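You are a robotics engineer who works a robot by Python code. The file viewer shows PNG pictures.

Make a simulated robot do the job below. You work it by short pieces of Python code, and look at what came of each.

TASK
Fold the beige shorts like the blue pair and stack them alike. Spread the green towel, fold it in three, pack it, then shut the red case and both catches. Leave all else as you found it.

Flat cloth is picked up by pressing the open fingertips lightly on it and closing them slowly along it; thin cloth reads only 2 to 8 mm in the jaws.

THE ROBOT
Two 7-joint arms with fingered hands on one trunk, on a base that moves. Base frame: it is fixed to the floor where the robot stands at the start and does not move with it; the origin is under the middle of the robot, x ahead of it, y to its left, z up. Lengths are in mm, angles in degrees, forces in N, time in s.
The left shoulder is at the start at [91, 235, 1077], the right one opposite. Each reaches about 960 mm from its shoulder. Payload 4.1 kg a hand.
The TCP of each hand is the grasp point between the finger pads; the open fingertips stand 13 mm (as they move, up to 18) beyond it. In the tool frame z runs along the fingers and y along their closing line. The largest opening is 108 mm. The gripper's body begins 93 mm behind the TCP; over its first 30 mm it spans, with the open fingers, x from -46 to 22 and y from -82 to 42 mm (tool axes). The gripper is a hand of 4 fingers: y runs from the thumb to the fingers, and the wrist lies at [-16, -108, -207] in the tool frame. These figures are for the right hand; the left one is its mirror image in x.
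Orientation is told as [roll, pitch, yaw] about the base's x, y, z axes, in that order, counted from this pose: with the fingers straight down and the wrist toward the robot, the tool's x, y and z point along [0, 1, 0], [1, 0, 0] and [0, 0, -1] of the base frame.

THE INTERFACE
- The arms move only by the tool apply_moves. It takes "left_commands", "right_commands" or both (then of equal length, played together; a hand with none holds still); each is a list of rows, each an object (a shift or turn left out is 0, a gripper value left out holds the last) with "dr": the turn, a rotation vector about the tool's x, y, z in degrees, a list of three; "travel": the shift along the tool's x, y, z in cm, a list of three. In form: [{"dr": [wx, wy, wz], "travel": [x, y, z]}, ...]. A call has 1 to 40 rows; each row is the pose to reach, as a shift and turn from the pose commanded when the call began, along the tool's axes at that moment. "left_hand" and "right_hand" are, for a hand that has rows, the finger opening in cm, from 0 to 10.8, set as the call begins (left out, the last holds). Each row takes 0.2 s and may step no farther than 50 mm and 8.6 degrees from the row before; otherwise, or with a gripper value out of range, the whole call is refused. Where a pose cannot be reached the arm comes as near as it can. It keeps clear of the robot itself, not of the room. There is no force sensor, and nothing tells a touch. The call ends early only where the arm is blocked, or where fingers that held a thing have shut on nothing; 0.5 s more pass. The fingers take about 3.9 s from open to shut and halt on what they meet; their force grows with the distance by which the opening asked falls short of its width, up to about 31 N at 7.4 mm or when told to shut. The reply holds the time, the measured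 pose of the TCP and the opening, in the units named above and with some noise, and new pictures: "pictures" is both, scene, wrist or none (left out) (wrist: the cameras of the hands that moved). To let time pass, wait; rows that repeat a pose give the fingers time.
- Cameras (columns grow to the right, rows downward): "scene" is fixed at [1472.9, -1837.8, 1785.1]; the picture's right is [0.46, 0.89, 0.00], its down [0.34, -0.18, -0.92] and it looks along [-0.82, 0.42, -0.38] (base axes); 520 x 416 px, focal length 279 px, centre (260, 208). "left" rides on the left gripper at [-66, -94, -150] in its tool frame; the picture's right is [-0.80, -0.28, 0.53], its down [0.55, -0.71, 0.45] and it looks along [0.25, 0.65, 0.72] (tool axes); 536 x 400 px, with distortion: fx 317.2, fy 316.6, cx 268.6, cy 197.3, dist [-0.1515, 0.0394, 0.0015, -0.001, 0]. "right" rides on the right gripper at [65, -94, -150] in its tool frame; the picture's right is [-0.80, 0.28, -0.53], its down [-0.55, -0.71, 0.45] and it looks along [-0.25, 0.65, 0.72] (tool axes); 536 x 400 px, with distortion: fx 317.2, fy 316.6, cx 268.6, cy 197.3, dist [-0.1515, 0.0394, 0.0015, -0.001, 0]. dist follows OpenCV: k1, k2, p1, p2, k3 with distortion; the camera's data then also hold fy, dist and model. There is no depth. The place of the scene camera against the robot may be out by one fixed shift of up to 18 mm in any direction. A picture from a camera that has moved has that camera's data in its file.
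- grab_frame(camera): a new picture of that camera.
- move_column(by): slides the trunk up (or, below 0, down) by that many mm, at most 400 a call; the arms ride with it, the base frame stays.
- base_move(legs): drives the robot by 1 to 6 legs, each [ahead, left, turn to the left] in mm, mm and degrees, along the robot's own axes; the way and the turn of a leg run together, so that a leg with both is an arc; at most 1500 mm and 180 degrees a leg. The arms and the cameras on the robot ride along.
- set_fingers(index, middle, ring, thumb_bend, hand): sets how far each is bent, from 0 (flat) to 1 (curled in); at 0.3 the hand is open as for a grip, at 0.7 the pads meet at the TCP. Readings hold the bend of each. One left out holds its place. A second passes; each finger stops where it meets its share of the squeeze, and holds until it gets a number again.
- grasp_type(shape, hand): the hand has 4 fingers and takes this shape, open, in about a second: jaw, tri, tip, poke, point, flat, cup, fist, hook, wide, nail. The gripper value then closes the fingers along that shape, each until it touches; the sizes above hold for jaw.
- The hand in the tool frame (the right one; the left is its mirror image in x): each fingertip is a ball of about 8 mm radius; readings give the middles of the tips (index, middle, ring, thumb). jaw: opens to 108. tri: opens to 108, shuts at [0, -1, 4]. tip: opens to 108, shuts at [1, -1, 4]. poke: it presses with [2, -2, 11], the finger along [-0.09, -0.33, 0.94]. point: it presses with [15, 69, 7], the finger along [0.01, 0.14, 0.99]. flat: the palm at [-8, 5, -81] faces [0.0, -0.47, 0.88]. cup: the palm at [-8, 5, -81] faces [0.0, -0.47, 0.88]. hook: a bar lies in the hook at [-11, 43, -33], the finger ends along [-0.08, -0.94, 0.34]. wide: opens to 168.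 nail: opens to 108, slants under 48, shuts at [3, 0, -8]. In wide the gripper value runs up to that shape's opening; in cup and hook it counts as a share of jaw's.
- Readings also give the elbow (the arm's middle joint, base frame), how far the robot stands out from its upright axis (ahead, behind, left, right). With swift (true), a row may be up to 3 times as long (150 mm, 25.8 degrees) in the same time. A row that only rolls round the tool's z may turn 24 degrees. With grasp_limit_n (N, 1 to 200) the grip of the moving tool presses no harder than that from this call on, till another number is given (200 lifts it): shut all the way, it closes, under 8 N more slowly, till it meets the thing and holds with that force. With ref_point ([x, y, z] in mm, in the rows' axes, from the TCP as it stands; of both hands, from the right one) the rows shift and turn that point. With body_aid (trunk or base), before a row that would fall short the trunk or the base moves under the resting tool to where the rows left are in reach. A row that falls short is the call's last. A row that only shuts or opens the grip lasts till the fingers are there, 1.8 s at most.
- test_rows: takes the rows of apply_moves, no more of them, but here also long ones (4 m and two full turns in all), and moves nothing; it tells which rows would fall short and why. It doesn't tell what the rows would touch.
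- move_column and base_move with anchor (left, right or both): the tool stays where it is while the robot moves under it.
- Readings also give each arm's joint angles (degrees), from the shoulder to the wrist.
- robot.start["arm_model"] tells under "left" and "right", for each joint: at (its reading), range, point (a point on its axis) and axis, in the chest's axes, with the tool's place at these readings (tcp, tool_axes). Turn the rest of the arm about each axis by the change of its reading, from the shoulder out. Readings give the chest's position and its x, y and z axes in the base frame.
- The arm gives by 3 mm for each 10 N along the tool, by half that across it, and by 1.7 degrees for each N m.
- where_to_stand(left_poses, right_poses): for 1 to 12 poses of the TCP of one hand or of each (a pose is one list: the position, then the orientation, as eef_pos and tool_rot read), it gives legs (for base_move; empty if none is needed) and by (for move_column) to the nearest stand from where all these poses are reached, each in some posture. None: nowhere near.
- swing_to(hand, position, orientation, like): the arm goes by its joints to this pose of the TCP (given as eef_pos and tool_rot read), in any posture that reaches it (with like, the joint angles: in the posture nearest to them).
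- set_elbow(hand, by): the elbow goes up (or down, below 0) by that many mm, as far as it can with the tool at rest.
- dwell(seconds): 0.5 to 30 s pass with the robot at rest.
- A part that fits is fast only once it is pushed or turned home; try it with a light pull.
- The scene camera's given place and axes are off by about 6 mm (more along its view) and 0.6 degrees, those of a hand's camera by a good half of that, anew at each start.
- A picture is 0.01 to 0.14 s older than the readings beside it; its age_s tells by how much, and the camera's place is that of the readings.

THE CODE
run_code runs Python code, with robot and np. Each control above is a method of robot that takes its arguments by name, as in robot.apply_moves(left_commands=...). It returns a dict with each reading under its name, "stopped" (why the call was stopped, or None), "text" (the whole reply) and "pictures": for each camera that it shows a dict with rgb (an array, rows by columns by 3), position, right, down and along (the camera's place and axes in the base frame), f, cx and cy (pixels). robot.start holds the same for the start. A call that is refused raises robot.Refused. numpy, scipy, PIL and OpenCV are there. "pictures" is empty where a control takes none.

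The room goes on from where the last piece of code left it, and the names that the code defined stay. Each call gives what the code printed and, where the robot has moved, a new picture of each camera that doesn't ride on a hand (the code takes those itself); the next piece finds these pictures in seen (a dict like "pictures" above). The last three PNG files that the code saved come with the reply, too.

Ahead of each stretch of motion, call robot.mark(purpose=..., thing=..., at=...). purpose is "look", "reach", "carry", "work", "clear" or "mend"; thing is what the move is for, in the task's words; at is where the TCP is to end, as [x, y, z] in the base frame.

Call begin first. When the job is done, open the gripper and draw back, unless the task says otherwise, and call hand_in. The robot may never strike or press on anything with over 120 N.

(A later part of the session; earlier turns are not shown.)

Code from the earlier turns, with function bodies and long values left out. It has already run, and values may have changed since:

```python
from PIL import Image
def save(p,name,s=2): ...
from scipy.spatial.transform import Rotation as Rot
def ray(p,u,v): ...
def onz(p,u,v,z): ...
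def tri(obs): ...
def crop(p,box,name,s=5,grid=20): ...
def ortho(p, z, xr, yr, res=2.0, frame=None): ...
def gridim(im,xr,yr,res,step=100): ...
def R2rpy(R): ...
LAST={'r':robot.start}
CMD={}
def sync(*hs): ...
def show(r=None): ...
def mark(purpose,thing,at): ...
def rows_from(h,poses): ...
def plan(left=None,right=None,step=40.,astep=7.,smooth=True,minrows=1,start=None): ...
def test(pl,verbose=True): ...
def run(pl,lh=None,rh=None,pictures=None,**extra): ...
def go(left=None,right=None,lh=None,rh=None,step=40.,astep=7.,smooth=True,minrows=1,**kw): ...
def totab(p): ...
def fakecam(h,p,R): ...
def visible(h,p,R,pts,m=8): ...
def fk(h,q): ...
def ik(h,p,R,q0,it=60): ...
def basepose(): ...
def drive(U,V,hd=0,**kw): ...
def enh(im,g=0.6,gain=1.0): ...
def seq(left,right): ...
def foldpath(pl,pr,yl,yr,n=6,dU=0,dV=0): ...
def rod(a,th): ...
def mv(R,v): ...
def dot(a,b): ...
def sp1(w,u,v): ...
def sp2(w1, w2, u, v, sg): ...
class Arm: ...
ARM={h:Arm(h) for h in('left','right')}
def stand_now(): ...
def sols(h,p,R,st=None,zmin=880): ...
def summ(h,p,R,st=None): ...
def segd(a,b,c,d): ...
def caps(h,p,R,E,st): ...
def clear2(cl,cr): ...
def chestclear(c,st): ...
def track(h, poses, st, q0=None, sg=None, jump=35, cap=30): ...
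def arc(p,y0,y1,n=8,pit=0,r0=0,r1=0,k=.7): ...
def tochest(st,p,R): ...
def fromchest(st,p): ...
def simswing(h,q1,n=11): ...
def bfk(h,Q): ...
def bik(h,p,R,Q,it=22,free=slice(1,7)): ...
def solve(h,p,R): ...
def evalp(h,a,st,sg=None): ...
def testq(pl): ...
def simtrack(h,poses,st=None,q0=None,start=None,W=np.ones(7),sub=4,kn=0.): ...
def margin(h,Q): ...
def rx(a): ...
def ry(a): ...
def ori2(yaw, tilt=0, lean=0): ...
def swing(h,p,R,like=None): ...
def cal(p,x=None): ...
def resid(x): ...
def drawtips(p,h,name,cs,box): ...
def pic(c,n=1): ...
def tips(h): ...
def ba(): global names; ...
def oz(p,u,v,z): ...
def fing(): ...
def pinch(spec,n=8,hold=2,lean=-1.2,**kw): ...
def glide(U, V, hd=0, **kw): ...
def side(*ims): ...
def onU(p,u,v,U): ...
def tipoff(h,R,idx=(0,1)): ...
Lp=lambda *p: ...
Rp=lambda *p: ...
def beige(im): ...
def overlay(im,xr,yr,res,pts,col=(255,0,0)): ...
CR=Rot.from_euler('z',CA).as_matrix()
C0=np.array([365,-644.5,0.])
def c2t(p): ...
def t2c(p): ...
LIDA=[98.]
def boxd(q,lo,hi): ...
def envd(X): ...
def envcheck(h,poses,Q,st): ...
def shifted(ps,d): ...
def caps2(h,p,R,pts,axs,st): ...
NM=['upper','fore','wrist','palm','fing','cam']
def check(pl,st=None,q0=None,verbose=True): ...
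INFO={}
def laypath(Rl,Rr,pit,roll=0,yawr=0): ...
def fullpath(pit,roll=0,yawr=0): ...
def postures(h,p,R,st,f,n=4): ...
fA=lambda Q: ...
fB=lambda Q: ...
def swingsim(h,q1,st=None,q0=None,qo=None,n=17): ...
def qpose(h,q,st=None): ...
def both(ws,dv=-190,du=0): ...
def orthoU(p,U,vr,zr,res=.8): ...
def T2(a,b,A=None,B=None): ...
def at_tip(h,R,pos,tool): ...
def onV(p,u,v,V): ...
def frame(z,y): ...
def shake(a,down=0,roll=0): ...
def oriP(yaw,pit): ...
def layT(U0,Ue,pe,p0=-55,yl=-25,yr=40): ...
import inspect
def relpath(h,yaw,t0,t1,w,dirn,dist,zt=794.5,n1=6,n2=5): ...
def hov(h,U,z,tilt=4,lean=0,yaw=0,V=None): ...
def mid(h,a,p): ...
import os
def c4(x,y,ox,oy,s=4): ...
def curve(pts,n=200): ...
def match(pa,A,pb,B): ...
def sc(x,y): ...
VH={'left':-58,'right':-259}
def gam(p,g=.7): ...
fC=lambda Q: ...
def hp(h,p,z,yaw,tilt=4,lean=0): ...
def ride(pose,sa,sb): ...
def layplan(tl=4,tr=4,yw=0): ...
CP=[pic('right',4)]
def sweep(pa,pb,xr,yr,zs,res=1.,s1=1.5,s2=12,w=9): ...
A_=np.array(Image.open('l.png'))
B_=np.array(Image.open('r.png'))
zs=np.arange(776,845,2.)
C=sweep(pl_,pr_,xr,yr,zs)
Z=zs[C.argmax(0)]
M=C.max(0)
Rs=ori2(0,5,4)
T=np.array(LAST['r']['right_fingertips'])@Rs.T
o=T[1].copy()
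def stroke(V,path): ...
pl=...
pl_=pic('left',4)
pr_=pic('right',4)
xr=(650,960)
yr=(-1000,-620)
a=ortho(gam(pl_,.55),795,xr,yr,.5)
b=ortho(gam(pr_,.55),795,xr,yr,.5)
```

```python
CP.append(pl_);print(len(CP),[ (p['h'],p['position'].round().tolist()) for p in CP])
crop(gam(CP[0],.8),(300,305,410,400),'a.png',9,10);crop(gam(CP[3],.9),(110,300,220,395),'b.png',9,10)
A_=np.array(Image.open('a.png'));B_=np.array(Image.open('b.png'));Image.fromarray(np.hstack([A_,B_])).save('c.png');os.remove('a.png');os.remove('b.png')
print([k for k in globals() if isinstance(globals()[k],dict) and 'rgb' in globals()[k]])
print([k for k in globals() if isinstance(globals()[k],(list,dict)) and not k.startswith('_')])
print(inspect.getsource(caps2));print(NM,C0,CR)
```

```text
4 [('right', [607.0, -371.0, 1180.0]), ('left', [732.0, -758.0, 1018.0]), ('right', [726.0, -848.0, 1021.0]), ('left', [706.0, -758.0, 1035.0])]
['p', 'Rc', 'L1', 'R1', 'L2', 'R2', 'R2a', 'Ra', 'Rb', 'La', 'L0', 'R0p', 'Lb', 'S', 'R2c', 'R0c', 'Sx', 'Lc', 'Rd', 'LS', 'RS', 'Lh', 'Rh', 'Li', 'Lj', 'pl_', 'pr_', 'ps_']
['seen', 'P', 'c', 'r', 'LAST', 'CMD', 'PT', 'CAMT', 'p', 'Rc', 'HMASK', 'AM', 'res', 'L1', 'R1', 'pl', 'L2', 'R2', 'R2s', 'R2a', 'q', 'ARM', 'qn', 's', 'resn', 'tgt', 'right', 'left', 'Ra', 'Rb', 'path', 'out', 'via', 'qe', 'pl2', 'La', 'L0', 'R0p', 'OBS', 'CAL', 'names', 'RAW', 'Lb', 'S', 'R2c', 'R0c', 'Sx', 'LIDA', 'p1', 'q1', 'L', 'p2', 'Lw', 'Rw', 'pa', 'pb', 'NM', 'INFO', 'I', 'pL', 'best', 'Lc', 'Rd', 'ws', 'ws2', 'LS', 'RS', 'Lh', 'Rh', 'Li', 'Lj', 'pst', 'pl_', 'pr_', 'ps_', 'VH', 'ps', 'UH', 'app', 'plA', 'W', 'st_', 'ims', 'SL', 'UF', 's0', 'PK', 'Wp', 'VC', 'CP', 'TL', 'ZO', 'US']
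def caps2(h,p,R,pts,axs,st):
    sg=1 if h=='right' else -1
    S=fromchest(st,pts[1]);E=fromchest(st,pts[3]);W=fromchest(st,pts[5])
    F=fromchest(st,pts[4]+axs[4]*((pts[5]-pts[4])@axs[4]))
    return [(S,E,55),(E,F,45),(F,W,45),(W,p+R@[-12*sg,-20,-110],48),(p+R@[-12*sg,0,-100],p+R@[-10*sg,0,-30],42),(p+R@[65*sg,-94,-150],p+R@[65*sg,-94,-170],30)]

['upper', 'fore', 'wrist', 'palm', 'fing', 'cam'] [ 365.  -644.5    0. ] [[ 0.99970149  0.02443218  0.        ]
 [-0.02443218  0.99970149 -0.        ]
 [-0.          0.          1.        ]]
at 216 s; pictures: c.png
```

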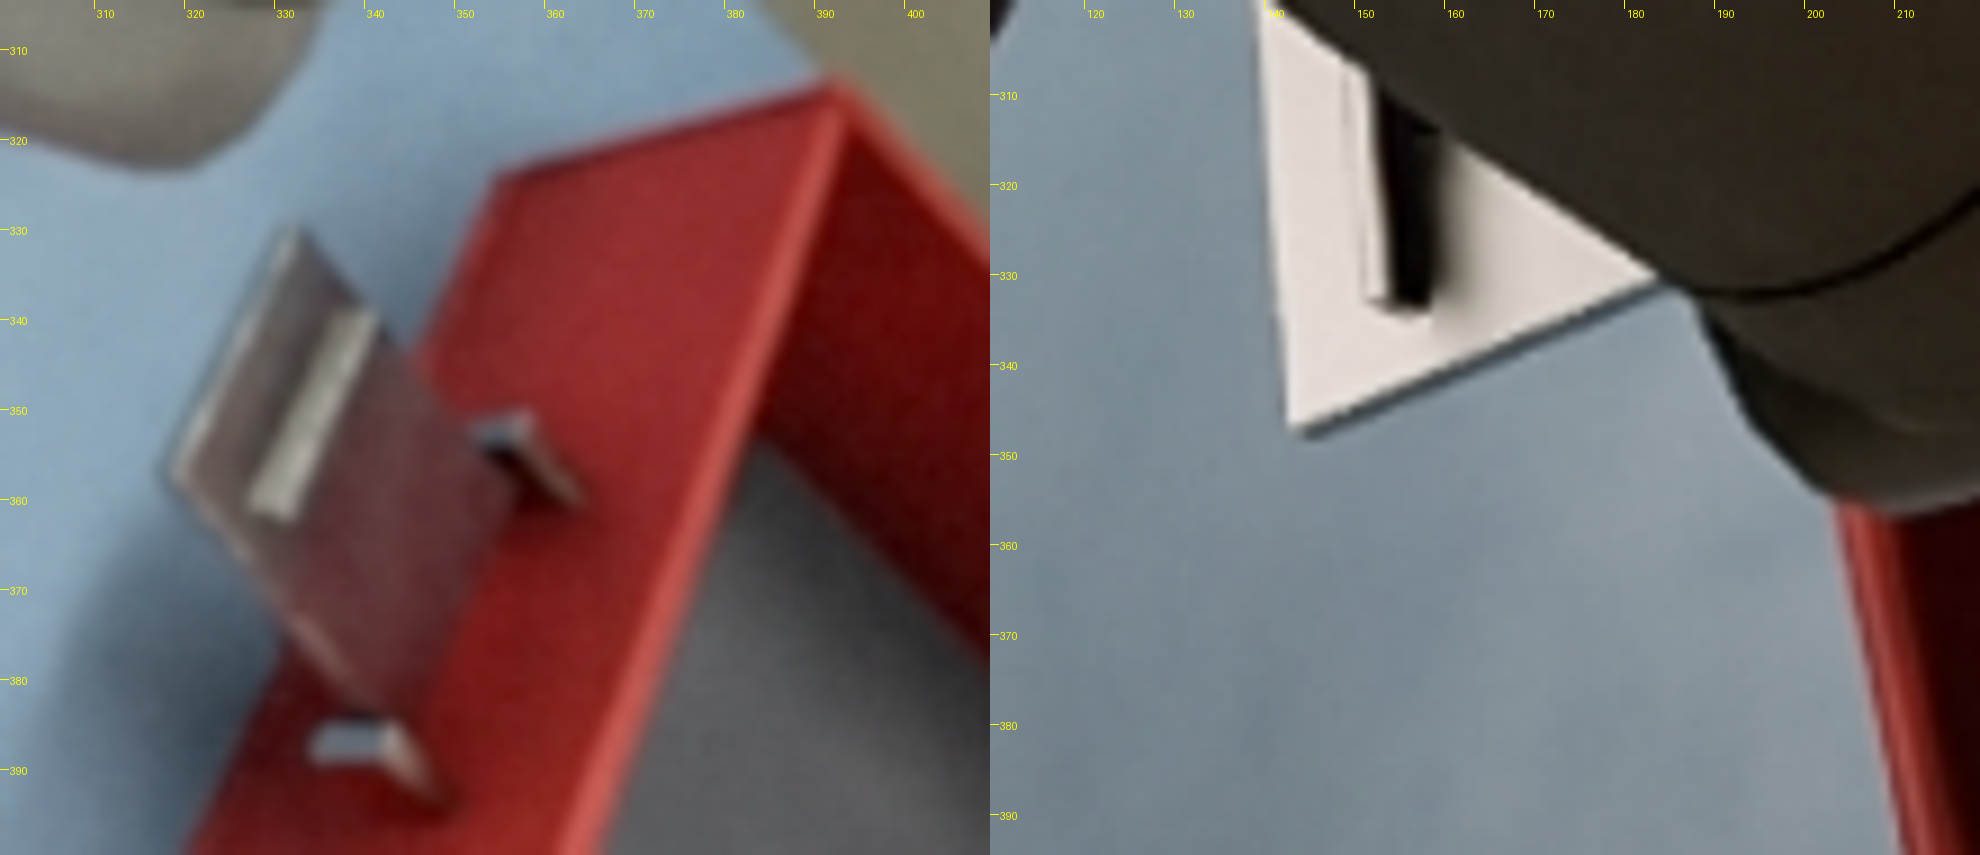

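```python
def T3(obs):
    X,e=tri(obs);return 'T %s case %s err %s'%(X.round(1),t2c(X).round(1),np.round(e,1))
print('near outer',T3([(CP[0],319.2,356.3),(CP[3],142.7,347.3),(CP[1],128,379.5)]))
print('far outer',T3([(CP[0],332,330),(CP[1],125.7,322.8)]))
print('nose near end top',T3([(CP[0],330,361.5),(CP[3],153,333.5)]))
print('corner top',T3([(CP[0],392,313),(CP[2],*((np.array([170,-3]))/2))]), t2c(onz(CP[0],392.5,313,863)).round(1),t2c(onz(CP[0],355,324,780)).round(1))
def oncase(p,u,v,axis,val):
    c,r=ray(p,u,v);c=t2c(c);r=CR@r;return (c+r*(val-c[axis])/r[axis]).round(1)
print('lug near wall',oncase(CP[0],348.5,393,1,0),'lug far wall',oncase(CP[0],363.5,360,1,0))
for y in (10,14,18): print(y,'lug outer top',oncase(CP[0],343,386,1,y),'bottom',oncase(CP[0],334,387,1,y),'plate inner near',oncase(CP[0],344,385,1,y),'far',oncase(CP[0],357.5,357,1,y))
print('wall top outer',oncase(CP[0],362,393,2,863),oncase(CP[0],377,353,2,863))
for x in (452,455,458): print(x,[oncase(CP[0],u,v,0,x) for u,v in[(319.2,356.3),(331,371),(343,385)]],[oncase(CP[3],u,v,0,x) for u,v in[(142.7,347.3),(183,330)]])
```

```text
near outer T [ 805.  -561.4  843.8] case [441.9  72.3 843.8] err [0.1 0.1 0.1]
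far outer T [ 849.1 -560.7  843.1] case [486.   72.  843.1] err [1. 1.]
nose near end top T [ 809.9 -577.   846.6] case [446.4  56.6 846.6] err [0.5 0.5]
corner top T [ 987.1 -665.5  819.1] case [621.4 -36.2 819.1] err [5. 5.] [570.6   3.2 863. ] [571.    1.3 780. ]
lug near wall [440.6   0.  829.9] lug far wall [492.9   0.  833.6]
10 lug outer top [444.3  10.  826.7] bottom [443.4  10.  809. ] plate inner near [445.8  10.  827.9] far [490.6  10.  831.7]
14 lug outer top [441.3  14.  832.2] bottom [440.4  14.  814.8] plate inner near [442.7  14.  833.3] far [486.8  14.  837.1]
18 lug outer top [438.2  18.  837.7] bottom [437.4  18.  820.6] plate inner near [439.7  18.  838.8] far [483.1  18.  842.6]
wall top outer [435.2   6.6 863. ] [495.9   6.1 863. ]
452 [array([452. ,  62.2, 826.5]), array([452. ,  32.3, 820. ]), array([452. ,   2. , 814.9])] [array([452. ,  91.2, 825.1]), array([452. ,  48.8, 818.5])]
455 [array([455. ,  59.2, 821.3]), array([455. ,  28.8, 814.7]), array([455. ,  -1.9, 809.5])] [array([455. ,  96.8, 819.6]), array([455. ,  53.3, 812.8])]
458 [array([458. ,  56.2, 816.1]), array([458. ,  25.3, 809.4]), array([458. ,  -5.8, 804.1])] [array([458. , 102.4, 814.1]), array([458. ,  57.8, 807.1])]
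at 216 s; pictures: none, as the robot has not moved
```

```python
HY,HZ=-357.,865.
def lidpt(x,al,r_,n_):
    a=np.radians(al);return c2t([x,HY+r_*np.cos(a)-n_*np.sin(a),HZ+r_*np.sin(a)+n_*np.cos(a)])
def Rlid(be,ps):
    b,p=np.radians([be,ps]);z0=np.array([0,-np.cos(b),-np.sin(b)]);y=np.array([0,np.sin(b),-np.cos(b)]);z=np.cos(p)*z0+np.sin(p)*np.array([1.,0,0])
    return CR.T@np.stack([np.cross(y,z),y,z],1)
WL=62.
def lidpose(x,al,r_,n_,be,ps,w=None):
    R_=Rlid(be,ps);return (lidpt(x,al,r_,n_)-R_@np.array([0,8+(w or WL)/2,4]),R_)
def Rpoke(ga,de,ro):
    # finger direction yawed ga toward +U, pitched de down; ro=0: handshake (tool y toward +U), ro>0: tool y turns up
    g,d=np.radians([ga,de]);f=np.array([np.sin(g)*np.cos(d),-np.cos(g)*np.cos(d),-np.sin(d)])
    u=np.array([np.cos(g),np.sin(g),0]);w=np.cross(f,u);w*=np.sign(w[2]);yy=np.cos(np.radians(ro))*u+np.sin(np.radians(ro))*w
    ft=np.array([.09,-.33,.94]);ft/=np.linalg.norm(ft);yt=np.array([0,1.,0])-ft*ft[1];yt/=np.linalg.norm(yt)
    return CR.T@np.stack([f,yy,np.cross(f,yy)],1)@np.stack([ft,yt,np.cross(ft,yt)],1).T
PTIP=np.array([-2,-2,11.])-8*np.array([.09,-.33,.94])   # centre of the pressing ball
def pokepose(x,y,z,ga,de,ro):
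    R_=Rpoke(ga,de,ro);return (c2t([x,y,z])-R_@PTIP,R_)
def blend(Ra,Rb_,a): return (Rot.from_rotvec(Rot.from_matrix(Rb_@Ra.T).as_rotvec()*a)*Rot.from_matrix(Ra)).as_matrix()
XL=190
pre=lidpose(XL,98,385,-22,70,15,96)
print(pre[0].round(),R2rpy(pre[1]).round())
lp=pokepose(464,105,850,0,25,0);print(lp[0].round(),R2rpy(lp[1]).round(),(lp[0]+lp[1]@[16,-108,-207]).round())
R0r=CMD['right'][1];R0l=CMD['left'][1]
Wr=[(np.array([790,-880,960.]),blend(R0r,pre[1],.08)),(np.array([660,-900,1150.]),blend(R0r,pre[1],.55)),(pre[0]+[15,75,25],blend(R0r,pre[1],.92)),pre]
Wl=[(np.array([795,-680,945.]),blend(R0l,lp[1],.12)),(np.array([808,-570,945.]),blend(R0l,lp[1],.6)),(lp[0]+[-3,5,30],blend(R0l,lp[1],.92)),lp]
pl=plan(Wl,Wr,step=42,astep=7);q=check(pl);print(testq(pl)[:300]);plA=pl;qA=q
```

```text
[  565. -1080.  1272.] [-15.  20.  91.]
[ 825. -524.  848.] [-72.  -8.  19.] [ 651. -371.  883.]
left n17 err 0 margin 0(j7 r16) qend [46, 52, -72, 110, -27, -55, 172] elb [608, -39, 908] chest 275 lid 249(r0 cam) wall 116(r0 palm) table -6(r16 fore)
right n17 err 18 margin 1(j6 r16) qend [128, 62, -108, 32, 137, -114, -114] elb [290, -888, 1329] chest 284 lid 30(r16 fing) wall 128(r0 palm) table 190(r0 palm)
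arms 33 cam-cam r0
right hand would fall short: row 15, 16, 17 (row 15: joint 6 at its end (1 is at the shoulder); short by 4.0 mm and 1.0 degrees; the last pose is in reach with the trunk moved by 150.0 mm; with body_aid the robot looks for a place from which the rows are in reach)
at 216 s; pictures: scene
```

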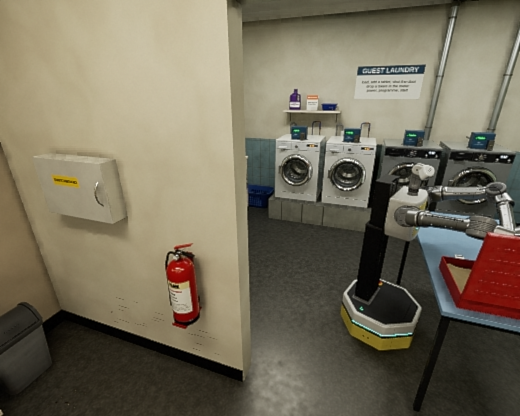

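```python
st0=stand_now();qn={h:LAST['r'][h+'_joint angles'] for h in VH}
def arc(x,b0=70,b1=45,p0=15,p1=0):
    out=[]
    for al,r_,n_,k in((98,312,-24,0),(85,315,-18,.12),(65,325,-12,.35),(45,334,-10,.6),(25,341,-11,.82),(10,345,-13,.95),(4.5,346,-13,1)):
        out.append(lidpose(x,al,r_,n_,b0+(b1-b0)*k,p0+(p1-p0)*k))
    return out
for dz in (120,170,220):
  st=st0[:3]+(st0[3]+dz,)
  s0={h:(CMD[h][0]+[0,0,dz],CMD[h][1]) for h in VH}
  for b0,p0 in((70,15),(65,22),(60,15)):
    pre=lidpose(XL,98,375,-22,b0,p0,96)
    Wr=[(np.array([680,-905,1170.]),blend(R0r,pre[1],.5)),(pre[0]+[15,75,25],blend(R0r,pre[1],.92)),pre]+arc(XL,b0,45,p0,5)
    p2=plan(right=Wr,step=42,start=s0)
    ps,Q,E,er=(p2['right'],)+simtrack('right',p2['right'],st,q0=qn['right']);A=ARM['right'];mg=np.minimum(Q-A.rg[:,0],A.rg[:,1]-Q)
    print(dz,b0,p0,'err',er.max().round(),'margins',mg.min(0).round(),'end',Q[-1].round(),E[-1].round())
  for ga,de,ro in((0,25,0),(0,30,30),(0,35,60),(15,30,0),(15,30,30),(-15,30,30),(0,35,-30)):
    lp=pokepose(464,62,826,ga,de,ro);le=pokepose(464,18,880,ga,de-15,ro)
    Wl=[(np.array([805,-600,980.]),blend(R0l,lp[1],.5)),(lp[0]+[0,40,20],lp[1]),lp,le]
    p2=plan(left=Wl,step=42,start=s0)
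    check(p2,st=st,q0=qn,verbose=False);print('   L',ga,de,ro,INFO['txt'].split('\n')[0])
```

```text
120 70 15 err 0.0 margins [56. 63. 41. 12. 34. 10. 71.] end [  98.   46. -103.  130.   80.  -69.  -10.] [ 418. -882. 1288.]
120 65 22 err 0.0 margins [54. 60. 41. 11. 37. 19. 69.] end [  99.   46. -105.  130.   81.  -67.  -10.] [ 419. -878. 1295.]
120 60 15 err 0.0 margins [52. 63. 41. 12. 39. 15. 74.] end [ 100.   45. -105.  130.   81.  -67.  -10.] [ 420. -877. 1297.]
   L 0 25 0 left n14 err 0 margin 0(j7 r13) qend [21, 12, -34, 80, -64, -23, 172] elb [454, -191, 832] chest 228 lid 282(r0 cam) wall 72(r13 palm) table -39(r12 fore)
   L 0 30 30 left n14 err 71 margin 0(j7 r10) qend [19, 14, -24, 83, -95, -5, 172] elb [453, -172, 832] chest 223 lid 285(r0 cam) wall 78(r13 palm) table -34(r9 fore)
   L 0 35 60 left n16 err 69 margin 2(j7 r15) qend [45, 42, -75, 88, -80, -40, 170] elb [604, -91, 985] chest 285 lid 282(r0 cam) wall 84(r15 palm) table -3(r14 cam)
   L 15 30 0 left n14 err 0 margin 0(j7 r13) qend [30, 17, -53, 83, -53, -57, 172] elb [506, -192, 863] chest 238 lid 278(r0 cam) wall 55(r13 palm) table -24(r12 fore)
   L 15 30 30 left n14 err 107 margin 0(j7 r13) qend [21, 13, -33, 79, -92, -30, 172] elb [457, -190, 834] chest 216 lid 282(r0 cam) wall 65(r13 palm) table -48(r11 palm)
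   L -15 30 30 left n15 err 0 margin 1(j7 r8) qend [24, -4, 1, 58, -50, 40, 112] elb [436, -287, 838] chest 178 lid 285(r0 cam) wall 84(r14 palm) table -45(r11 fore)
   L 0 35 -30 left n13 err 0 margin 0(j7 r7) qend [47, 33, -68, 100, -2, -67, 172] elb [608, -153, 969] chest 264 lid 277(r0 cam) wall 72(r11 palm) table 58(r10 palm)
170 70 15 err 0.0 margins [60. 62. 41. 11. 35. 17. 71.] end [  93.   43. -106.  128.   73.  -68.   -8.] [ 429. -881. 1297.]
170 65 22 err 0.0 margins [57. 58. 40. 10. 38. 26. 68.] end [  94.   43. -107.  128.   73.  -66.   -7.] [ 431. -878. 1304.]
170 60 15 err 0.0 margins [55. 62. 39. 11. 40. 22. 75.] end [  94.   43. -108.  128.   74.  -66.   -7.] [ 431. -876. 1307.]
   L 0 25 0 left n14 err 59 margin 0(j7 r12) qend [13, 1, -19, 71, -78, -9, 168] elb [383, -231, 858] chest 180 lid 288(r0 cam) wall 72(r13 palm) table -45(r12 fore)
   L 0 30 30 left n14 err 57 margin 1(j7 r13) qend [25, 24, -46, 81, -80, -25, 171] elb [497, -135, 911] chest 247 lid 291(r0 cam) wall 78(r13 palm) table -0(r12 fore)
   L 0 35 60 left n16 err 91 margin 0(j7 r11) qend [39, 44, -69, 89, -86, -33, 172] elb [583, -63, 1018] chest 286 lid 288(r0 cam) wall 84(r15 palm) table -3(r14 cam)
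   L 15 30 0 left n14 err 0 margin 0(j7 r13) qend [19, 4, -33, 73, -75, -38, 172] elb [422, -238, 872] chest 210 lid 284(r0 cam) wall 55(r13 palm) table -24(r12 fore)
   L 15 30 30 left n14 err 37 margin 0(j7 r12) qend [20, 15, -36, 77, -94, -29, 172] elb [456, -172, 884] chest 223 lid 287(r0 cam) wall 65(r13 palm) table -38(r11 fore)
   L -15 30 30 left n15 err 0 margin 6(j7 r8) qend [26, -5, 3, 48, -45, 46, 103] elb [443, -297, 894] chest 176 lid 291(r0 cam) wall 84(r14 palm) table -45(r11 fore)
   L 0 35 -30 left n13 err 0 margin 0(j7 r7) qend [42, 30, -67, 94, -8, -62, 172] elb [585, -157, 987] chest 257 lid 283(r0 cam) wall 72(r11 palm) table 58(r10 palm)
220 70 15 err 0.0 margins [64. 62. 39. 11. 35. 24. 70.] end [  87.   40. -108.  125.   67.  -67.   -7.] [ 435. -879. 1305.]
220 65 22 err 0.0 margins [61. 58. 38. 10. 39. 33. 68.] end [  88.   40. -109.  125.   67.  -65.   -6.] [ 438. -875. 1312.]
220 60 15 err 0.0 margins [58. 61. 37. 11. 42. 29. 75.] end [  89.   40. -110.  125.   67.  -65.   -6.] [ 439. -874. 1316.]
   L 0 25 0 left n14 err 32 margin 0(j7 r9) qend [14, -2, -13, 71, -84, -3, 167] elb [382, -248, 910] chest 185 lid 293(r0 cam) wall 72(r13 palm) table -33(r10 fore)
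   L 0 30 30 left n14 err 58 margin 0(j7 r13) qend [19, 13, -31, 76, -91, -16, 172] elb [444, -178, 928] chest 226 lid 296(r0 cam) wall 78(r13 palm) table 1(r11 palm)
   L 0 35 60 left n16 err 94 margin 1(j7 r15) qend [40, 40, -76, 83, -85, -41, 171] elb [584, -90, 1056] chest 287 lid 293(r0 cam) wall 84(r15 palm) table -3(r14 cam)
   L 15 30 0 left n14 err 11 margin 0(j7 r12) qend [17, 0, -28, 69, -80, -33, 172] elb [400, -250, 916] chest 186 lid 289(r0 cam) wall 55(r13 palm) table -21(r11 fore)
   L 15 30 30 left n14 err 69 margin 0(j7 r13) qend [23, 26, -53, 80, -81, -40, 172] elb [488, -117, 959] chest 255 lid 293(r0 cam) wall 65(r13 palm) table -6(r10 fore)
   L -15 30 30 left n15 err 1 margin 5(j7 r7) qend [31, -6, 8, 32, -42, 56, 94] elb [466, -311, 961] chest 178 lid 296(r0 cam) wall 84(r14 palm) table -45(r11 fore)
   L 0 35 -30 left n13 err 0 margin 0(j7 r12) qend [37, 26, -65, 86, -14, -56, 172] elb [557, -166, 1006] chest 252 lid 288(r0 cam) wall 72(r11 palm) table 58(r10 palm)
at 216 s; pictures: none, as the robot has not moved
```

```python
def Rth(be,ps=0):
    # left hand, thumb below, fingers above; points toward -V and down by be
    b,p=np.radians([be,ps]);z0=np.array([0,-np.cos(b),-np.sin(b)]);y=np.array([0,-np.sin(b),np.cos(b)]);z=np.cos(p)*z0+np.sin(p)*np.array([1.,0,0])
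    return CR.T@np.stack([np.cross(y,z),y,z],1)
WT=56.
def thpose(x,y,z,be,ps=0):
    R_=Rth(be,ps);return (c2t([x,y,z])-R_@np.array([3.5,-(8+WT/2),2.7]),R_)
def fipose(x,y,z,be,ps=0,w=None):
    R_=Rlid(be,ps);return (c2t([x,y,z])-R_@np.array([0,8+(w or WL)/2,4]),R_)
DZ=150;st=st0[:3]+(st0[3]+DZ,)
s0={h:(CMD[h][0]+[0,0,DZ],CMD[h][1]) for h in VH}
pre=lidpose(XL,98,375,-22,68,18,96)
Wr=[(np.array([690,-900,1150.]),blend(R0r,pre[1],.45)),(pre[0]+[15,80,25],blend(R0r,pre[1],.9)),pre]
for be,ps in((35,0),(35,15),(40,25)):
    lp=thpose(464,105,835,be,ps);Rv=Rth(80,ps)
    Wl=[(np.array([810,-640,1010.]),blend(R0l,Rv,.55)),(np.array([820,-570,945.]),blend(Rv,lp[1],.3)),lp]
    pA_=plan(Wl,Wr,step=42,start=s0);print('----',be,ps);qA=check(pA_,st=st,q0=qn)
    sA={h:pA_[h][-1] for h in VH}
    Wr2=arc(XL,68,45,18,3)+[fipose(XL,25,880,45),fipose(XL+40,10,935,55),fipose(320,-25,910,85),fipose(320,-25,890,88)]
    pB=plan(right=Wr2,step=40,start=sA);qB=check(pB,st=st,q0=qA)
    Wl2=[thpose(464,64,826,be,ps),thpose(464,52,861,be-3,ps),thpose(464,14,880,be-7,ps),thpose(464,45,895,be,ps),thpose(420,10,925,65,ps),thpose(340,-25,900,88,0)]
    Wr3=[pB['right'][-1]]*4+[fipose(220,20,940,70),fipose(105,100,850,45)]
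    pC=plan(Wl2,Wr3,step=40,start={'left':sA['left'],'right':pB['right'][-1]});qC=check(pC,st=st,q0=qB)
    pD=plan(right=[fipose(105,64,826,45),fipose(105,52,861,35),fipose(105,14,880,25)],step=30,start={h:pC[h][-1] for h in VH});check(pD,st=st,q0=qC)
```

```text
---- 35 0
left n18 err 0 margin 34(j3 r12) qend [55, 46, -90, 74, 40, 45, 29] elb [634, -96, 1067] chest 281 lid 269(r0 cam) wall 147(r17 palm) table 40(r17 fore)
right n18 err 0 margin 18(j6 r17) qend [108, 81, -85, 70, 126, -97, -103] elb [215, -976, 1391] chest 330 lid 21(r17 fing) wall 248(r0 palm) table 320(r0 palm)
arms 42 cam-cam r0
right n23 err 0 margin 12(j4 r11) qend [78, 47, -81, 87, 122, -61, -67] elb [399, -918, 1207] chest 227 lid -29(r1 fing) wall 102(r15 palm) table 174(r15 palm)
arms 144 fing-fing r22
left n13 err 0 margin 19(j3 r12) qend [105, 25, -128, 92, 54, 0, 60] elb [647, -322, 1321] chest 287 lid 265(r12 fing) wall 89(r2 palm) table 31(r0 fore)
right n13 err 0 margin 8(j4 r12) qend [96, 28, -106, 136, 75, -69, 16] elb [484, -797, 1271] chest 126 lid 78(r2 upper) wall 113(r0 palm) table 144(r12 palm)
arms 64 cam-palm r10
right n5 err 0 margin 8(j4 r2) qend [103, 26, -111, 136, 83, -81, 16] elb [487, -771, 1313] chest 129 lid 182(r1 upper) wall 88(r1 palm) table 122(r1 palm)
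arms 93 cam-palm r4
---- 35 15
left n18 err 0 margin 36(j3 r6) qend [30, 36, -49, 77, -3, 26, 41] elb [544, -82, 944] chest 279 lid 267(r0 cam) wall 145(r17 palm) table 19(r17 fore)
right n18 err 0 margin 18(j6 r17) qend [108, 81, -85, 70, 126, -97, -103] elb [215, -976, 1391] chest 330 lid 21(r17 fing) wall 248(r0 palm) table 320(r0 palm)
arms 40 cam-cam r0
right n23 err 0 margin 12(j4 r11) qend [78, 47, -81, 87, 122, -61, -67] elb [399, -918, 1207] chest 227 lid -29(r1 fing) wall 102(r15 palm) table 174(r15 palm)
arms 139 fing-fing r22
left n13 err 0 margin 17(j3 r12) qend [105, 25, -130, 90, 37, 3, 77] elb [648, -321, 1317] chest 258 lid 265(r12 fing) wall 87(r2 palm) table 11(r0 fore)
right n13 err 0 margin 8(j4 r12) qend [96, 28, -106, 136, 75, -69, 16] elb [484, -796, 1272] chest 126 lid 78(r2 upper) wall 113(r0 palm) table 144(r12 palm)
arms 46 cam-palm r10
right n5 err 0 margin 8(j4 r2) qend [103, 26, -111, 136, 83, -81, 16] elb [487, -771, 1313] chest 129 lid 183(r1 upper) wall 88(r1 palm) table 122(r1 palm)
arms 93 cam-palm r4
---- 40 25
left n18 err 0 margin 34(j3 r7) qend [24, 29, -36, 79, -33, 19, 54] elb [506, -100, 906] chest 278 lid 264(r0 cam) wall 135(r17 palm) table 19(r17 fore)
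right n18 err 0 margin 18(j6 r17) qend [108, 81, -85, 70, 126, -97, -103] elb [215, -976, 1391] chest 330 lid 21(r17 fing) wall 247(r0 palm) table 319(r0 palm)
arms 38 cam-cam r0
right n23 err 0 margin 12(j4 r11) qend [78, 47, -81, 87, 122, -61, -67] elb [399, -918, 1207] chest 227 lid -29(r1 fing) wall 102(r15 palm) table 174(r15 palm)
arms 131 fing-fing r22
left n13 err 0 margin 17(j3 r12) qend [104, 26, -130, 88, 25, 5, 88] elb [650, -318, 1313] chest 236 lid 265(r12 fing) wall 81(r2 palm) table 11(r0 fore)
right n13 err 0 margin 8(j4 r11) qend [96, 28, -106, 136, 75, -69, 16] elb [484, -796, 1272] chest 126 lid 78(r5 upper) wall 113(r0 palm) table 144(r12 palm)
arms 24 cam-fing r8
right n5 err 0 margin 8(j4 r2) qend [103, 26, -111, 136, 83, -81, 16] elb [487, -770, 1313] chest 129 lid 183(r1 upper) wall 88(r1 palm) table 122(r1 palm)
arms 93 cam-palm r4
at 216 s; pictures: none, as the robot has not moved
```

```python
mark('clear','green towel',CMD['right'][0]+[0,0,150])
r=robot.move_column(by=150);LAST['r']=r;sync();show()
R0r=CMD['right'][1];R0l=CMD['left'][1]
pre=lidpose(XL,98,378,-26,68,18,96)
Wr=[(np.array([740,-890,1095.]),blend(R0r,pre[1],.25)),(np.array([650,-905,1200.]),blend(R0r,pre[1],.6)),(pre[0]+[15,80,22],blend(R0r,pre[1],.92)),pre]
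for be,ps in((42,0),(42,-8),(48,0)):
    lp=thpose(464,108,838,be,ps)
    Wl=[(np.array([803,-650,1020.]),blend(R0l,Rth(90,ps),.5)),(np.array([815,-595,990.]),Rth(85,ps)),(np.array([825,-565,920.]),Rth(62,ps)),lp]
    pl=plan(Wl,Wr,step=42);print(be,ps);q=check(pl);print(testq(pl)[:200])
pl_=pic('left',4);pr_=pic('right',4);CP+= [pl_,pr_]
save(gam(pl_),'l.png');save(gam(pr_),'r.png')
```

```text
left [ 794.8 -706.8 1035. ] [-4.   0.  -0.1] open 103.5 cmd [ 794.8 -706.8 1035. ] q [108, 24, -104, 87, 72, -68, 114] elb [ 629. -347. 1346.]
right [ 824.4 -886.9 1021.2] [5.  4.  0.2] open 96.6 cmd [ 824.4 -886.9 1021.2] q [100, 50, -108, 72, 110, -37, 19] elb [ 394. -902. 1332.]
base [ 130. -388.] -19.8 chest z 1209.1 t 218.4 stopped None
42 0
left n21 err 0 margin 29(j5 r20) qend [40, 40, -38, 78, 135, -39, -82] elb [594, -89, 1000] chest 279 lid 267(r0 cam) wall 143(r19 palm) table 87(r20 cam)
right n21 err 0 margin 18(j6 r20) qend [108, 81, -85, 70, 127, -97, -102] elb [214, -975, 1393] chest 329 lid 24(r20 fing) wall 240(r0 palm) table 312(r0 palm)
arms 41 cam-cam r0
every row is in reach
42 -8
left n21 err 0 margin 24(j5 r20) qend [44, 38, -39, 68, 140, -50, -82] elb [609, -113, 1013] chest 280 lid 269(r0 cam) wall 141(r19 palm) table 92(r20 cam)
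right n21 err 0 margin 18(j6 r20) qend [108, 81, -85, 70, 127, -97, -102] elb [214, -975, 1393] chest 329 lid 24(r20 fing) wall 241(r0 palm) table 313(r0 palm)
arms 41 cam-cam r0
every row is in reach
48 0
left n20 err 0 margin 32(j5 r19) qend [44, 43, -46, 81, 132, -34, -75] elb [610, -86, 1027] chest 279 lid 268(r0 cam) wall 137(r19 palm) table 103(r19 cam)
right n20 err 0 margin 18(j6 r19) qend [108, 81, -85, 70, 127, -97, -102] elb [214, -975, 1393] chest 329 lid 24(r19 fing) wall 241(r0 palm) table 313(r0 palm)
arms 41 cam-cam r0
every row is in reach
at 218 s; pictures: scene, l.png, r.png
```

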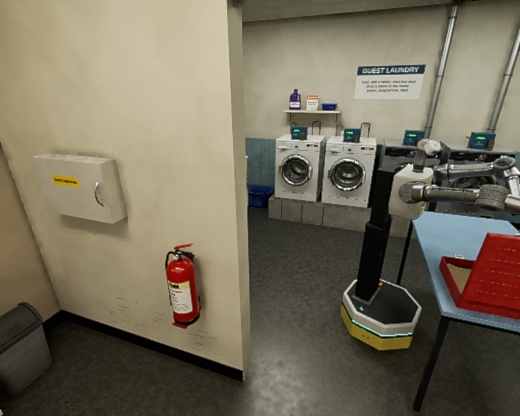

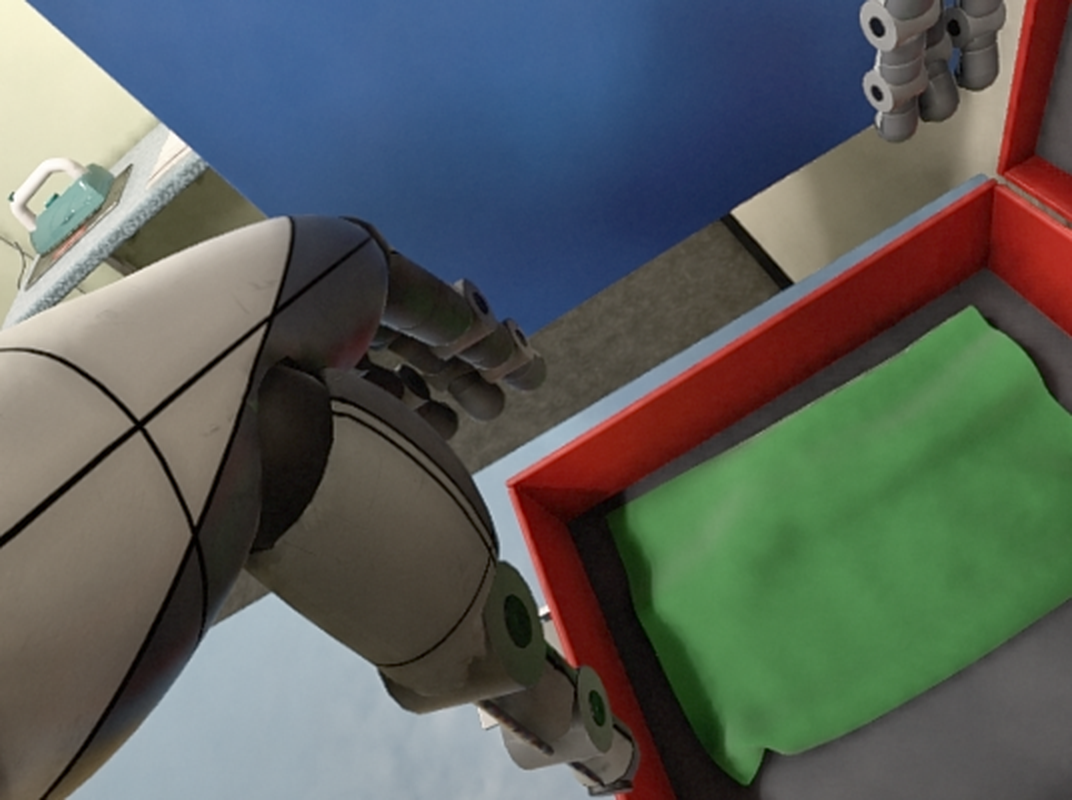

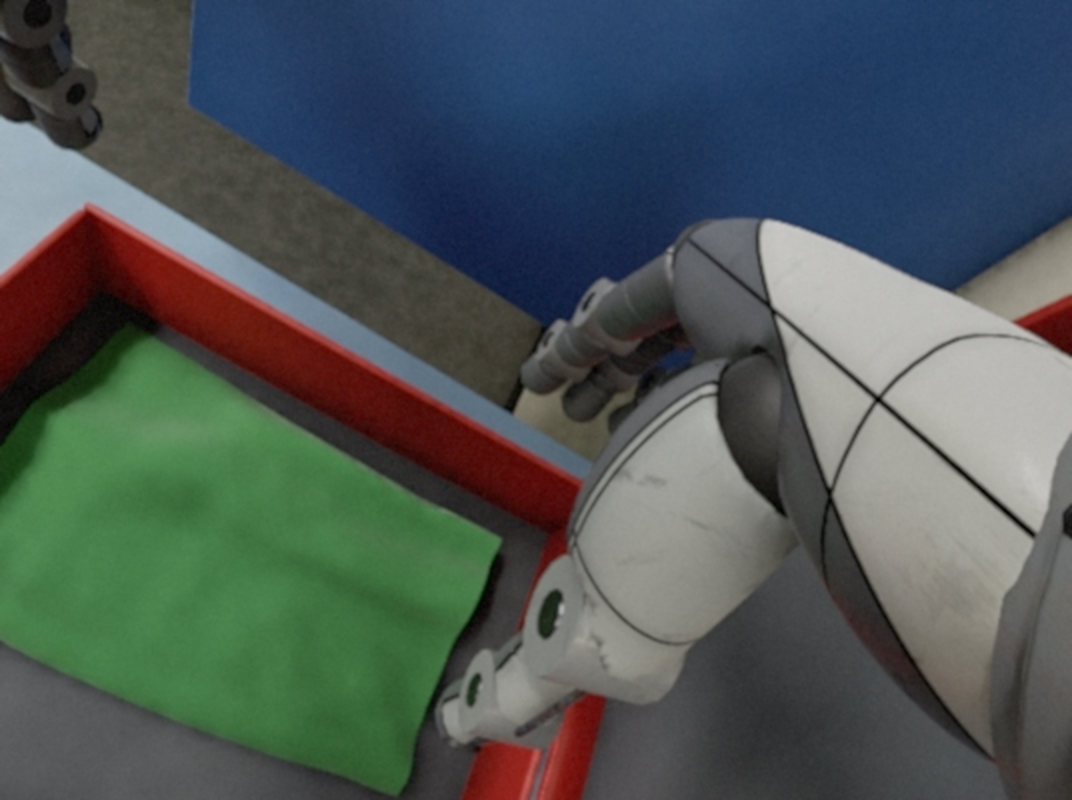

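```python
lp=thpose(464,108,870,50,0)
Wl=[(np.array([803,-650,1020.]),blend(R0l,Rth(90),.5)),(np.array([815,-595,995.]),Rth(86)),(np.array([825,-570,945.]),Rth(66)),lp]
pl=plan(Wl,Wr,step=42);q=check(pl)
mark('reach','red case',lidpose(XL,98,312,-24,68,18)[0])
r=run(pl,lh=5.6,rh=8.0);show();fing()
pl_=pic('left',4);pr_=pic('right',4);ps_=pic('scene',3);CP+= [pl_,pr_]
save(gam(pl_),'l.png');save(gam(pr_),'r.png');crop(ps_,(380,130,520,330),'s.png',5)
```

```text
left n20 err 0 margin 34(j5 r19) qend [48, 47, -50, 85, 130, -30, -68] elb [623, -76, 1058] chest 279 lid 268(r0 cam) wall 150(r19 palm) table 139(r19 palm)
right n20 err 0 margin 18(j6 r19) qend [108, 81, -85, 70, 127, -97, -102] elb [214, -975, 1393] chest 329 lid 24(r19 fing) wall 241(r0 palm) table 313(r0 palm)
arms 41 cam-cam r0
left [ 823.3 -551.9  895.3] [  0.3 -39.9 -88.8] open 55.1 cmd [ 823.4 -551.1  895.2] q [48, 47, -49, 86, 130, -30, -68] elb [ 619.  -74. 1059.]
right [  563.1 -1073.1  1267.3] [-18.1  21.8  91. ] open 82.5 cmd [  564.3 -1074.1  1267.4] q [108, 82, -84, 72, 126, -96, -101] elb [ 205. -978. 1395.]
base [ 130. -388.] -19.8 chest z 1208.1 t 223.6 stopped None
left [0.49, 0.49, 0.49, 0.5] [[-9.0, 35.8, 4.6], [10.1, 35.7, 3.6], [27.8, 35.5, 1.5], [3.3, -36.0, 3.2]] z [914.7 915.5 917.  869.8]
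right [0.4, 0.4, 0.4, 0.39] [[9.1, 47.7, 4.9], [-10.2, 48.1, 3.7], [-28.8, 49.4, 1.2], [-4.9, -48.5, 3.0]] z [1242.6 1249.1 1256.2 1284.1]
at 224 s; pictures: scene, l.png, r.png, s.png
```

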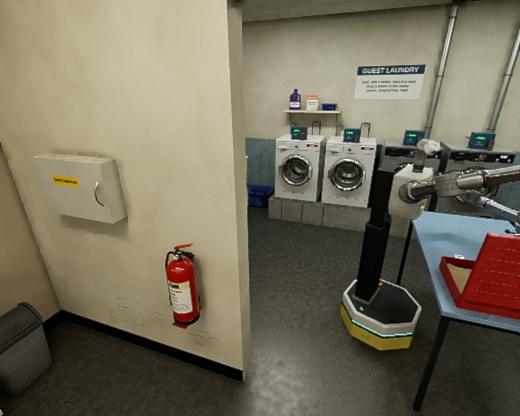

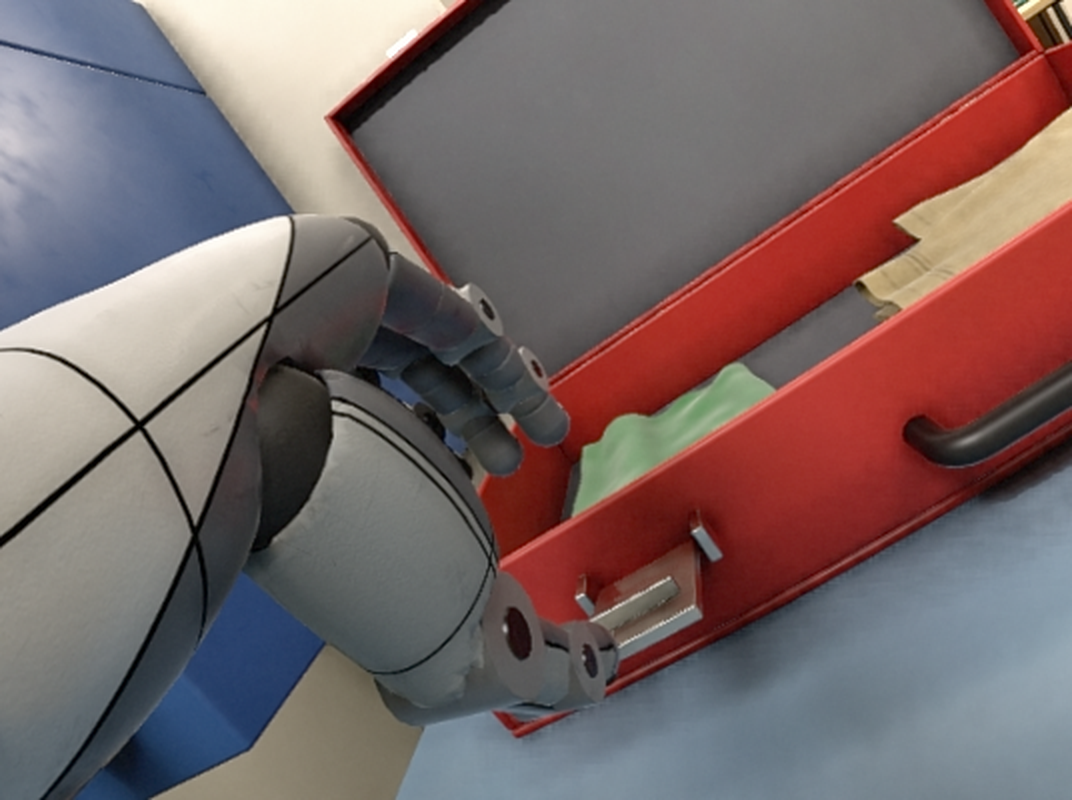

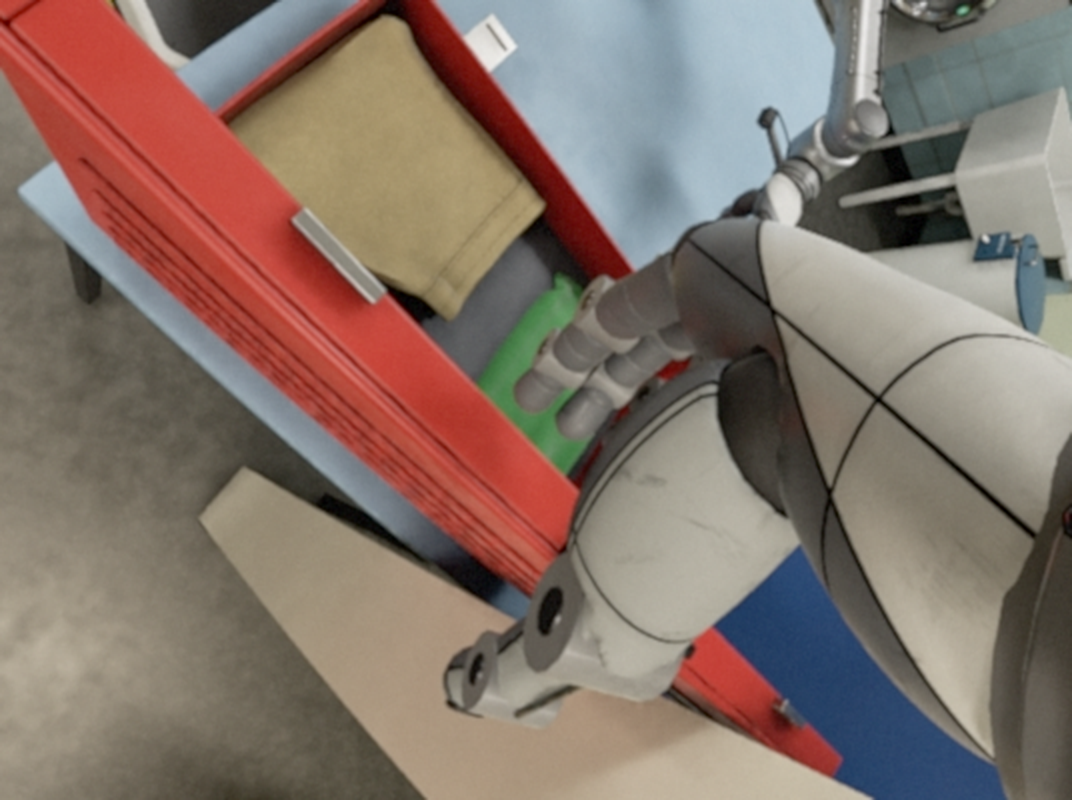

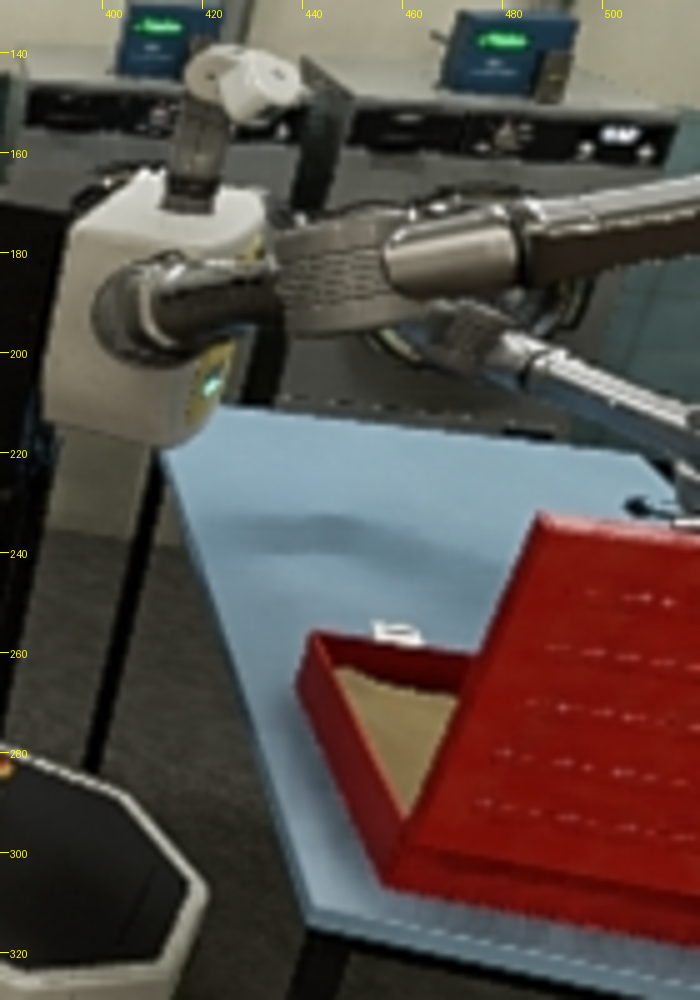

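```python
def tolid(X,al=None):
    c=t2c(X);d=c[1:]-[HY,HZ]
    if al is None: return 'x %.1f r %.1f ang %.1f'%(c[0],np.hypot(*d),np.degrees(np.arctan2(d[1],d[0])))
    a=np.radians(al);return np.round([c[0],d@[np.cos(a),np.sin(a)],d@[-np.sin(a),np.cos(a)]],1)
X,e=tri([(pl_,326/2,117/2),(pr_,843/2,760/2)]);print(X.round(),e,tolid(X))
X,e=tri([(pl_,401/2,44/2),(pr_,790/2,712/2)]);print(X.round(),e,tolid(X))
def onlidr(p,u,v,al,r_):
    a=np.radians(al);n=CR.T@np.array([0,np.cos(a),np.sin(a)]);o=lidpt(0,al,r_,0);c,d=ray(p,u/2,v/2);return c+d*((o-c)@n)/(d@n)
for r_ in (355,360):
    print(r_,[tolid(onlidr(pr_,u,v,98,r_),98).tolist() for u,v in[(578,490),(400,300),(112,0),(556,550),(290,290),(0,15)]],'keeper',[tolid(onlidr(pr_,u,v,98,r_+5),98).tolist() for u,v in[(305,207),(385,290),(292,219),(373,303)]])
print('catch near-outer',T3([(CP[0],319.2,356.3),(CP[3],142.7,347.3),(pl_,699/2,607/2)]))
print('lug',oncase(pl_,693/2,512/2,1,2),oncase(pl_,720/2,556/2,1,16))
print([tolid(t,98).tolist() for t in tips('right')])
crop(gam(pl_,.8),(270,240,380,340),'l.png',9,10)
```

```text
[  947. -1031.  1222.] [1.3620766027050932, 1.3620766027051137] x 572.5 r 359.9 ang 97.0
[  840. -1036.  1226.] [0.9082218284472197, 0.9082218284471654] x 465.1 r 364.0 ang 97.3
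355 [[238.1, 355.0, -8.7], [130.2, 355.0, -10.2], [10.4, 355.0, -9.7], [248.0, 355.0, 15.9], [102.5, 355.0, 13.2], [-1.8, 355.0, 14.8]] keeper [[87.5, 360.0, -7.5], [123.1, 360.0, -7.6], [87.4, 360.0, -2.0], [123.2, 360.0, -1.8]]
360 [[234.2, 360.0, -7.5], [129.0, 360.0, -8.9], [12.1, 360.0, -8.5], [243.9, 360.0, 16.5], [101.9, 360.0, 13.8], [0.1, 360.0, 15.4]] keeper [[87.2, 365.0, -6.3], [122.0, 365.0, -6.4], [87.2, 365.0, -1.0], [122.1, 365.0, -0.7]]
catch near-outer T [ 804.7 -561.4  843.5] case [441.6  72.4 843.5] err [0.5 0.3 0.9]
lug [437.1   2.  838.9] [436.1  16.  823.2]
[[180.7, 378.8, -18.1], [198.7, 384.8, -21.9], [215.7, 391.3, -26.9], [192.8, 432.0, 62.4]]
at 224 s; pictures: l.png
```

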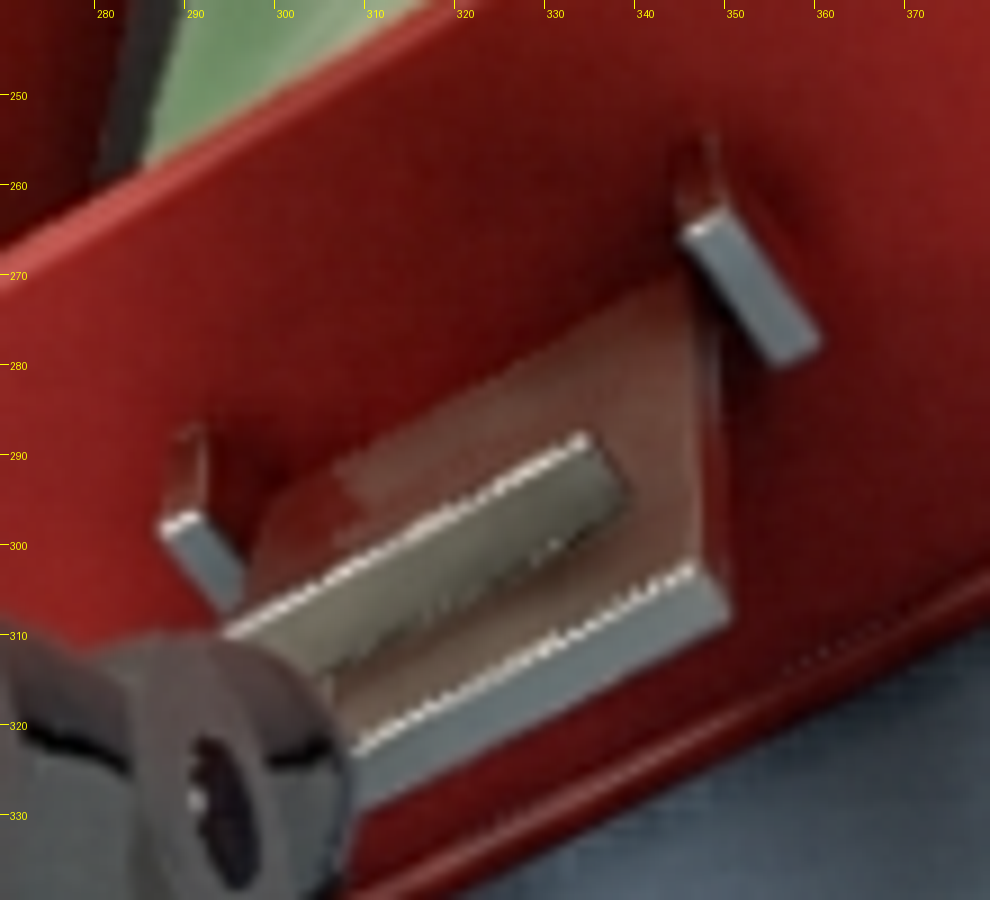

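```python
WL=60.
A0=96.7
def arcp(al,r_,n_,k): return lidpose(XL,al,r_,n_,68+(45-68)*k,18+(3-18)*k)
pl1=plan(right=[arcp(A0,350,-22,0),arcp(A0,312,-20,0)],step=20)
mark('reach','red case',pl1['right'][-1][0])
r=run(pl1,rh=6.0);show();fing()
pl=plan(right=[arcp(91,313,-19,.05),arcp(83,317,-17,.14),arcp(72,322,-14,.27),arcp(60,328,-11,.42)],step=20)
LIDA[0]=60;check(pl)
mark('work','red case',arcp(4.5,346,-13,1)[0])
r=run(pl);show();fing()
pl_=pic('left',1);pr_=pic('right',1);ps_=pic('scene',1)
save(gam(pl_),'l.png');save(gam(pr_),'r.png');crop(ps_,(380,130,520,330),'s.png',5)
```

```text
left [ 824.  -552.   895.2] [  0.4 -39.9 -88.8] open 55.1 cmd [ 823.4 -551.1  895.2] q [48, 47, -49, 86, 130, -30, -68] elb [ 619.  -74. 1059.]
right [  562.6 -1046.8  1194.5] [-18.1  21.9  91. ] open 60.9 cmd [  563.7 -1047.1  1195. ] q [104, 86, -87, 87, 126, -84, -97] elb [ 180. -991. 1375.]
base [ 130. -388.] -19.8 chest z 1207.7 t 225.1 stopped None
left [0.49, 0.49, 0.49, 0.5] [[-9.0, 35.8, 4.6], [10.1, 35.7, 3.6], [27.8, 35.5, 1.5], [3.3, -36.0, 3.2]] z [914.6 915.4 917.  869.7]
right [0.48, 0.48, 0.48, 0.48] [[8.7, 38.3, 4.4], [-10.5, 37.8, 4.4], [-27.1, 37.7, 1.1], [-3.6, -37.9, 3.6]] z [1173.8 1179.5 1187.3 1206.5]
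right n10 err 0 margin 25(j4 r9) qend [111, 80, -90, 119, 116, -76, -59] elb [216, -971, 1400] chest 300 lid -42(r9 fing) wall 378(r0 upper) table 425(r0 upper)
arms 358 upper-upper r9
left [ 824.1 -551.3  895.2] [  0.3 -39.9 -88.8] open 55.1 cmd [ 823.4 -551.1  895.2] q [48, 47, -49, 86, 130, -31, -68] elb [ 619.  -74. 1059.]
right [ 560.  -851.6 1166.7] [-11.8  31.6  91. ] open 60.9 cmd [ 559.4 -853.6 1166.8] q [111, 80, -89, 120, 115, -76, -58] elb [ 214. -973. 1402.]
base [ 130. -388.] -19.8 chest z 1208.4 t 227.7 stopped None
left [0.49, 0.49, 0.49, 0.5] [[-9.0, 35.8, 4.6], [10.1, 35.7, 3.6], [27.8, 35.5, 1.5], [3.3, -36.0, 3.2]] z [914.6 915.4 916.9 869.7]
right [0.47, 0.48, 0.48, 0.48] [[9.1, 39.4, 5.2], [-10.5, 37.8, 4.4], [-27.1, 37.7, 1.1], [-3.6, -37.9, 3.6]] z [1140.1 1145.1 1150.7 1184.2]
at 228 s; pictures: scene, l.png, r.png, s.png
```

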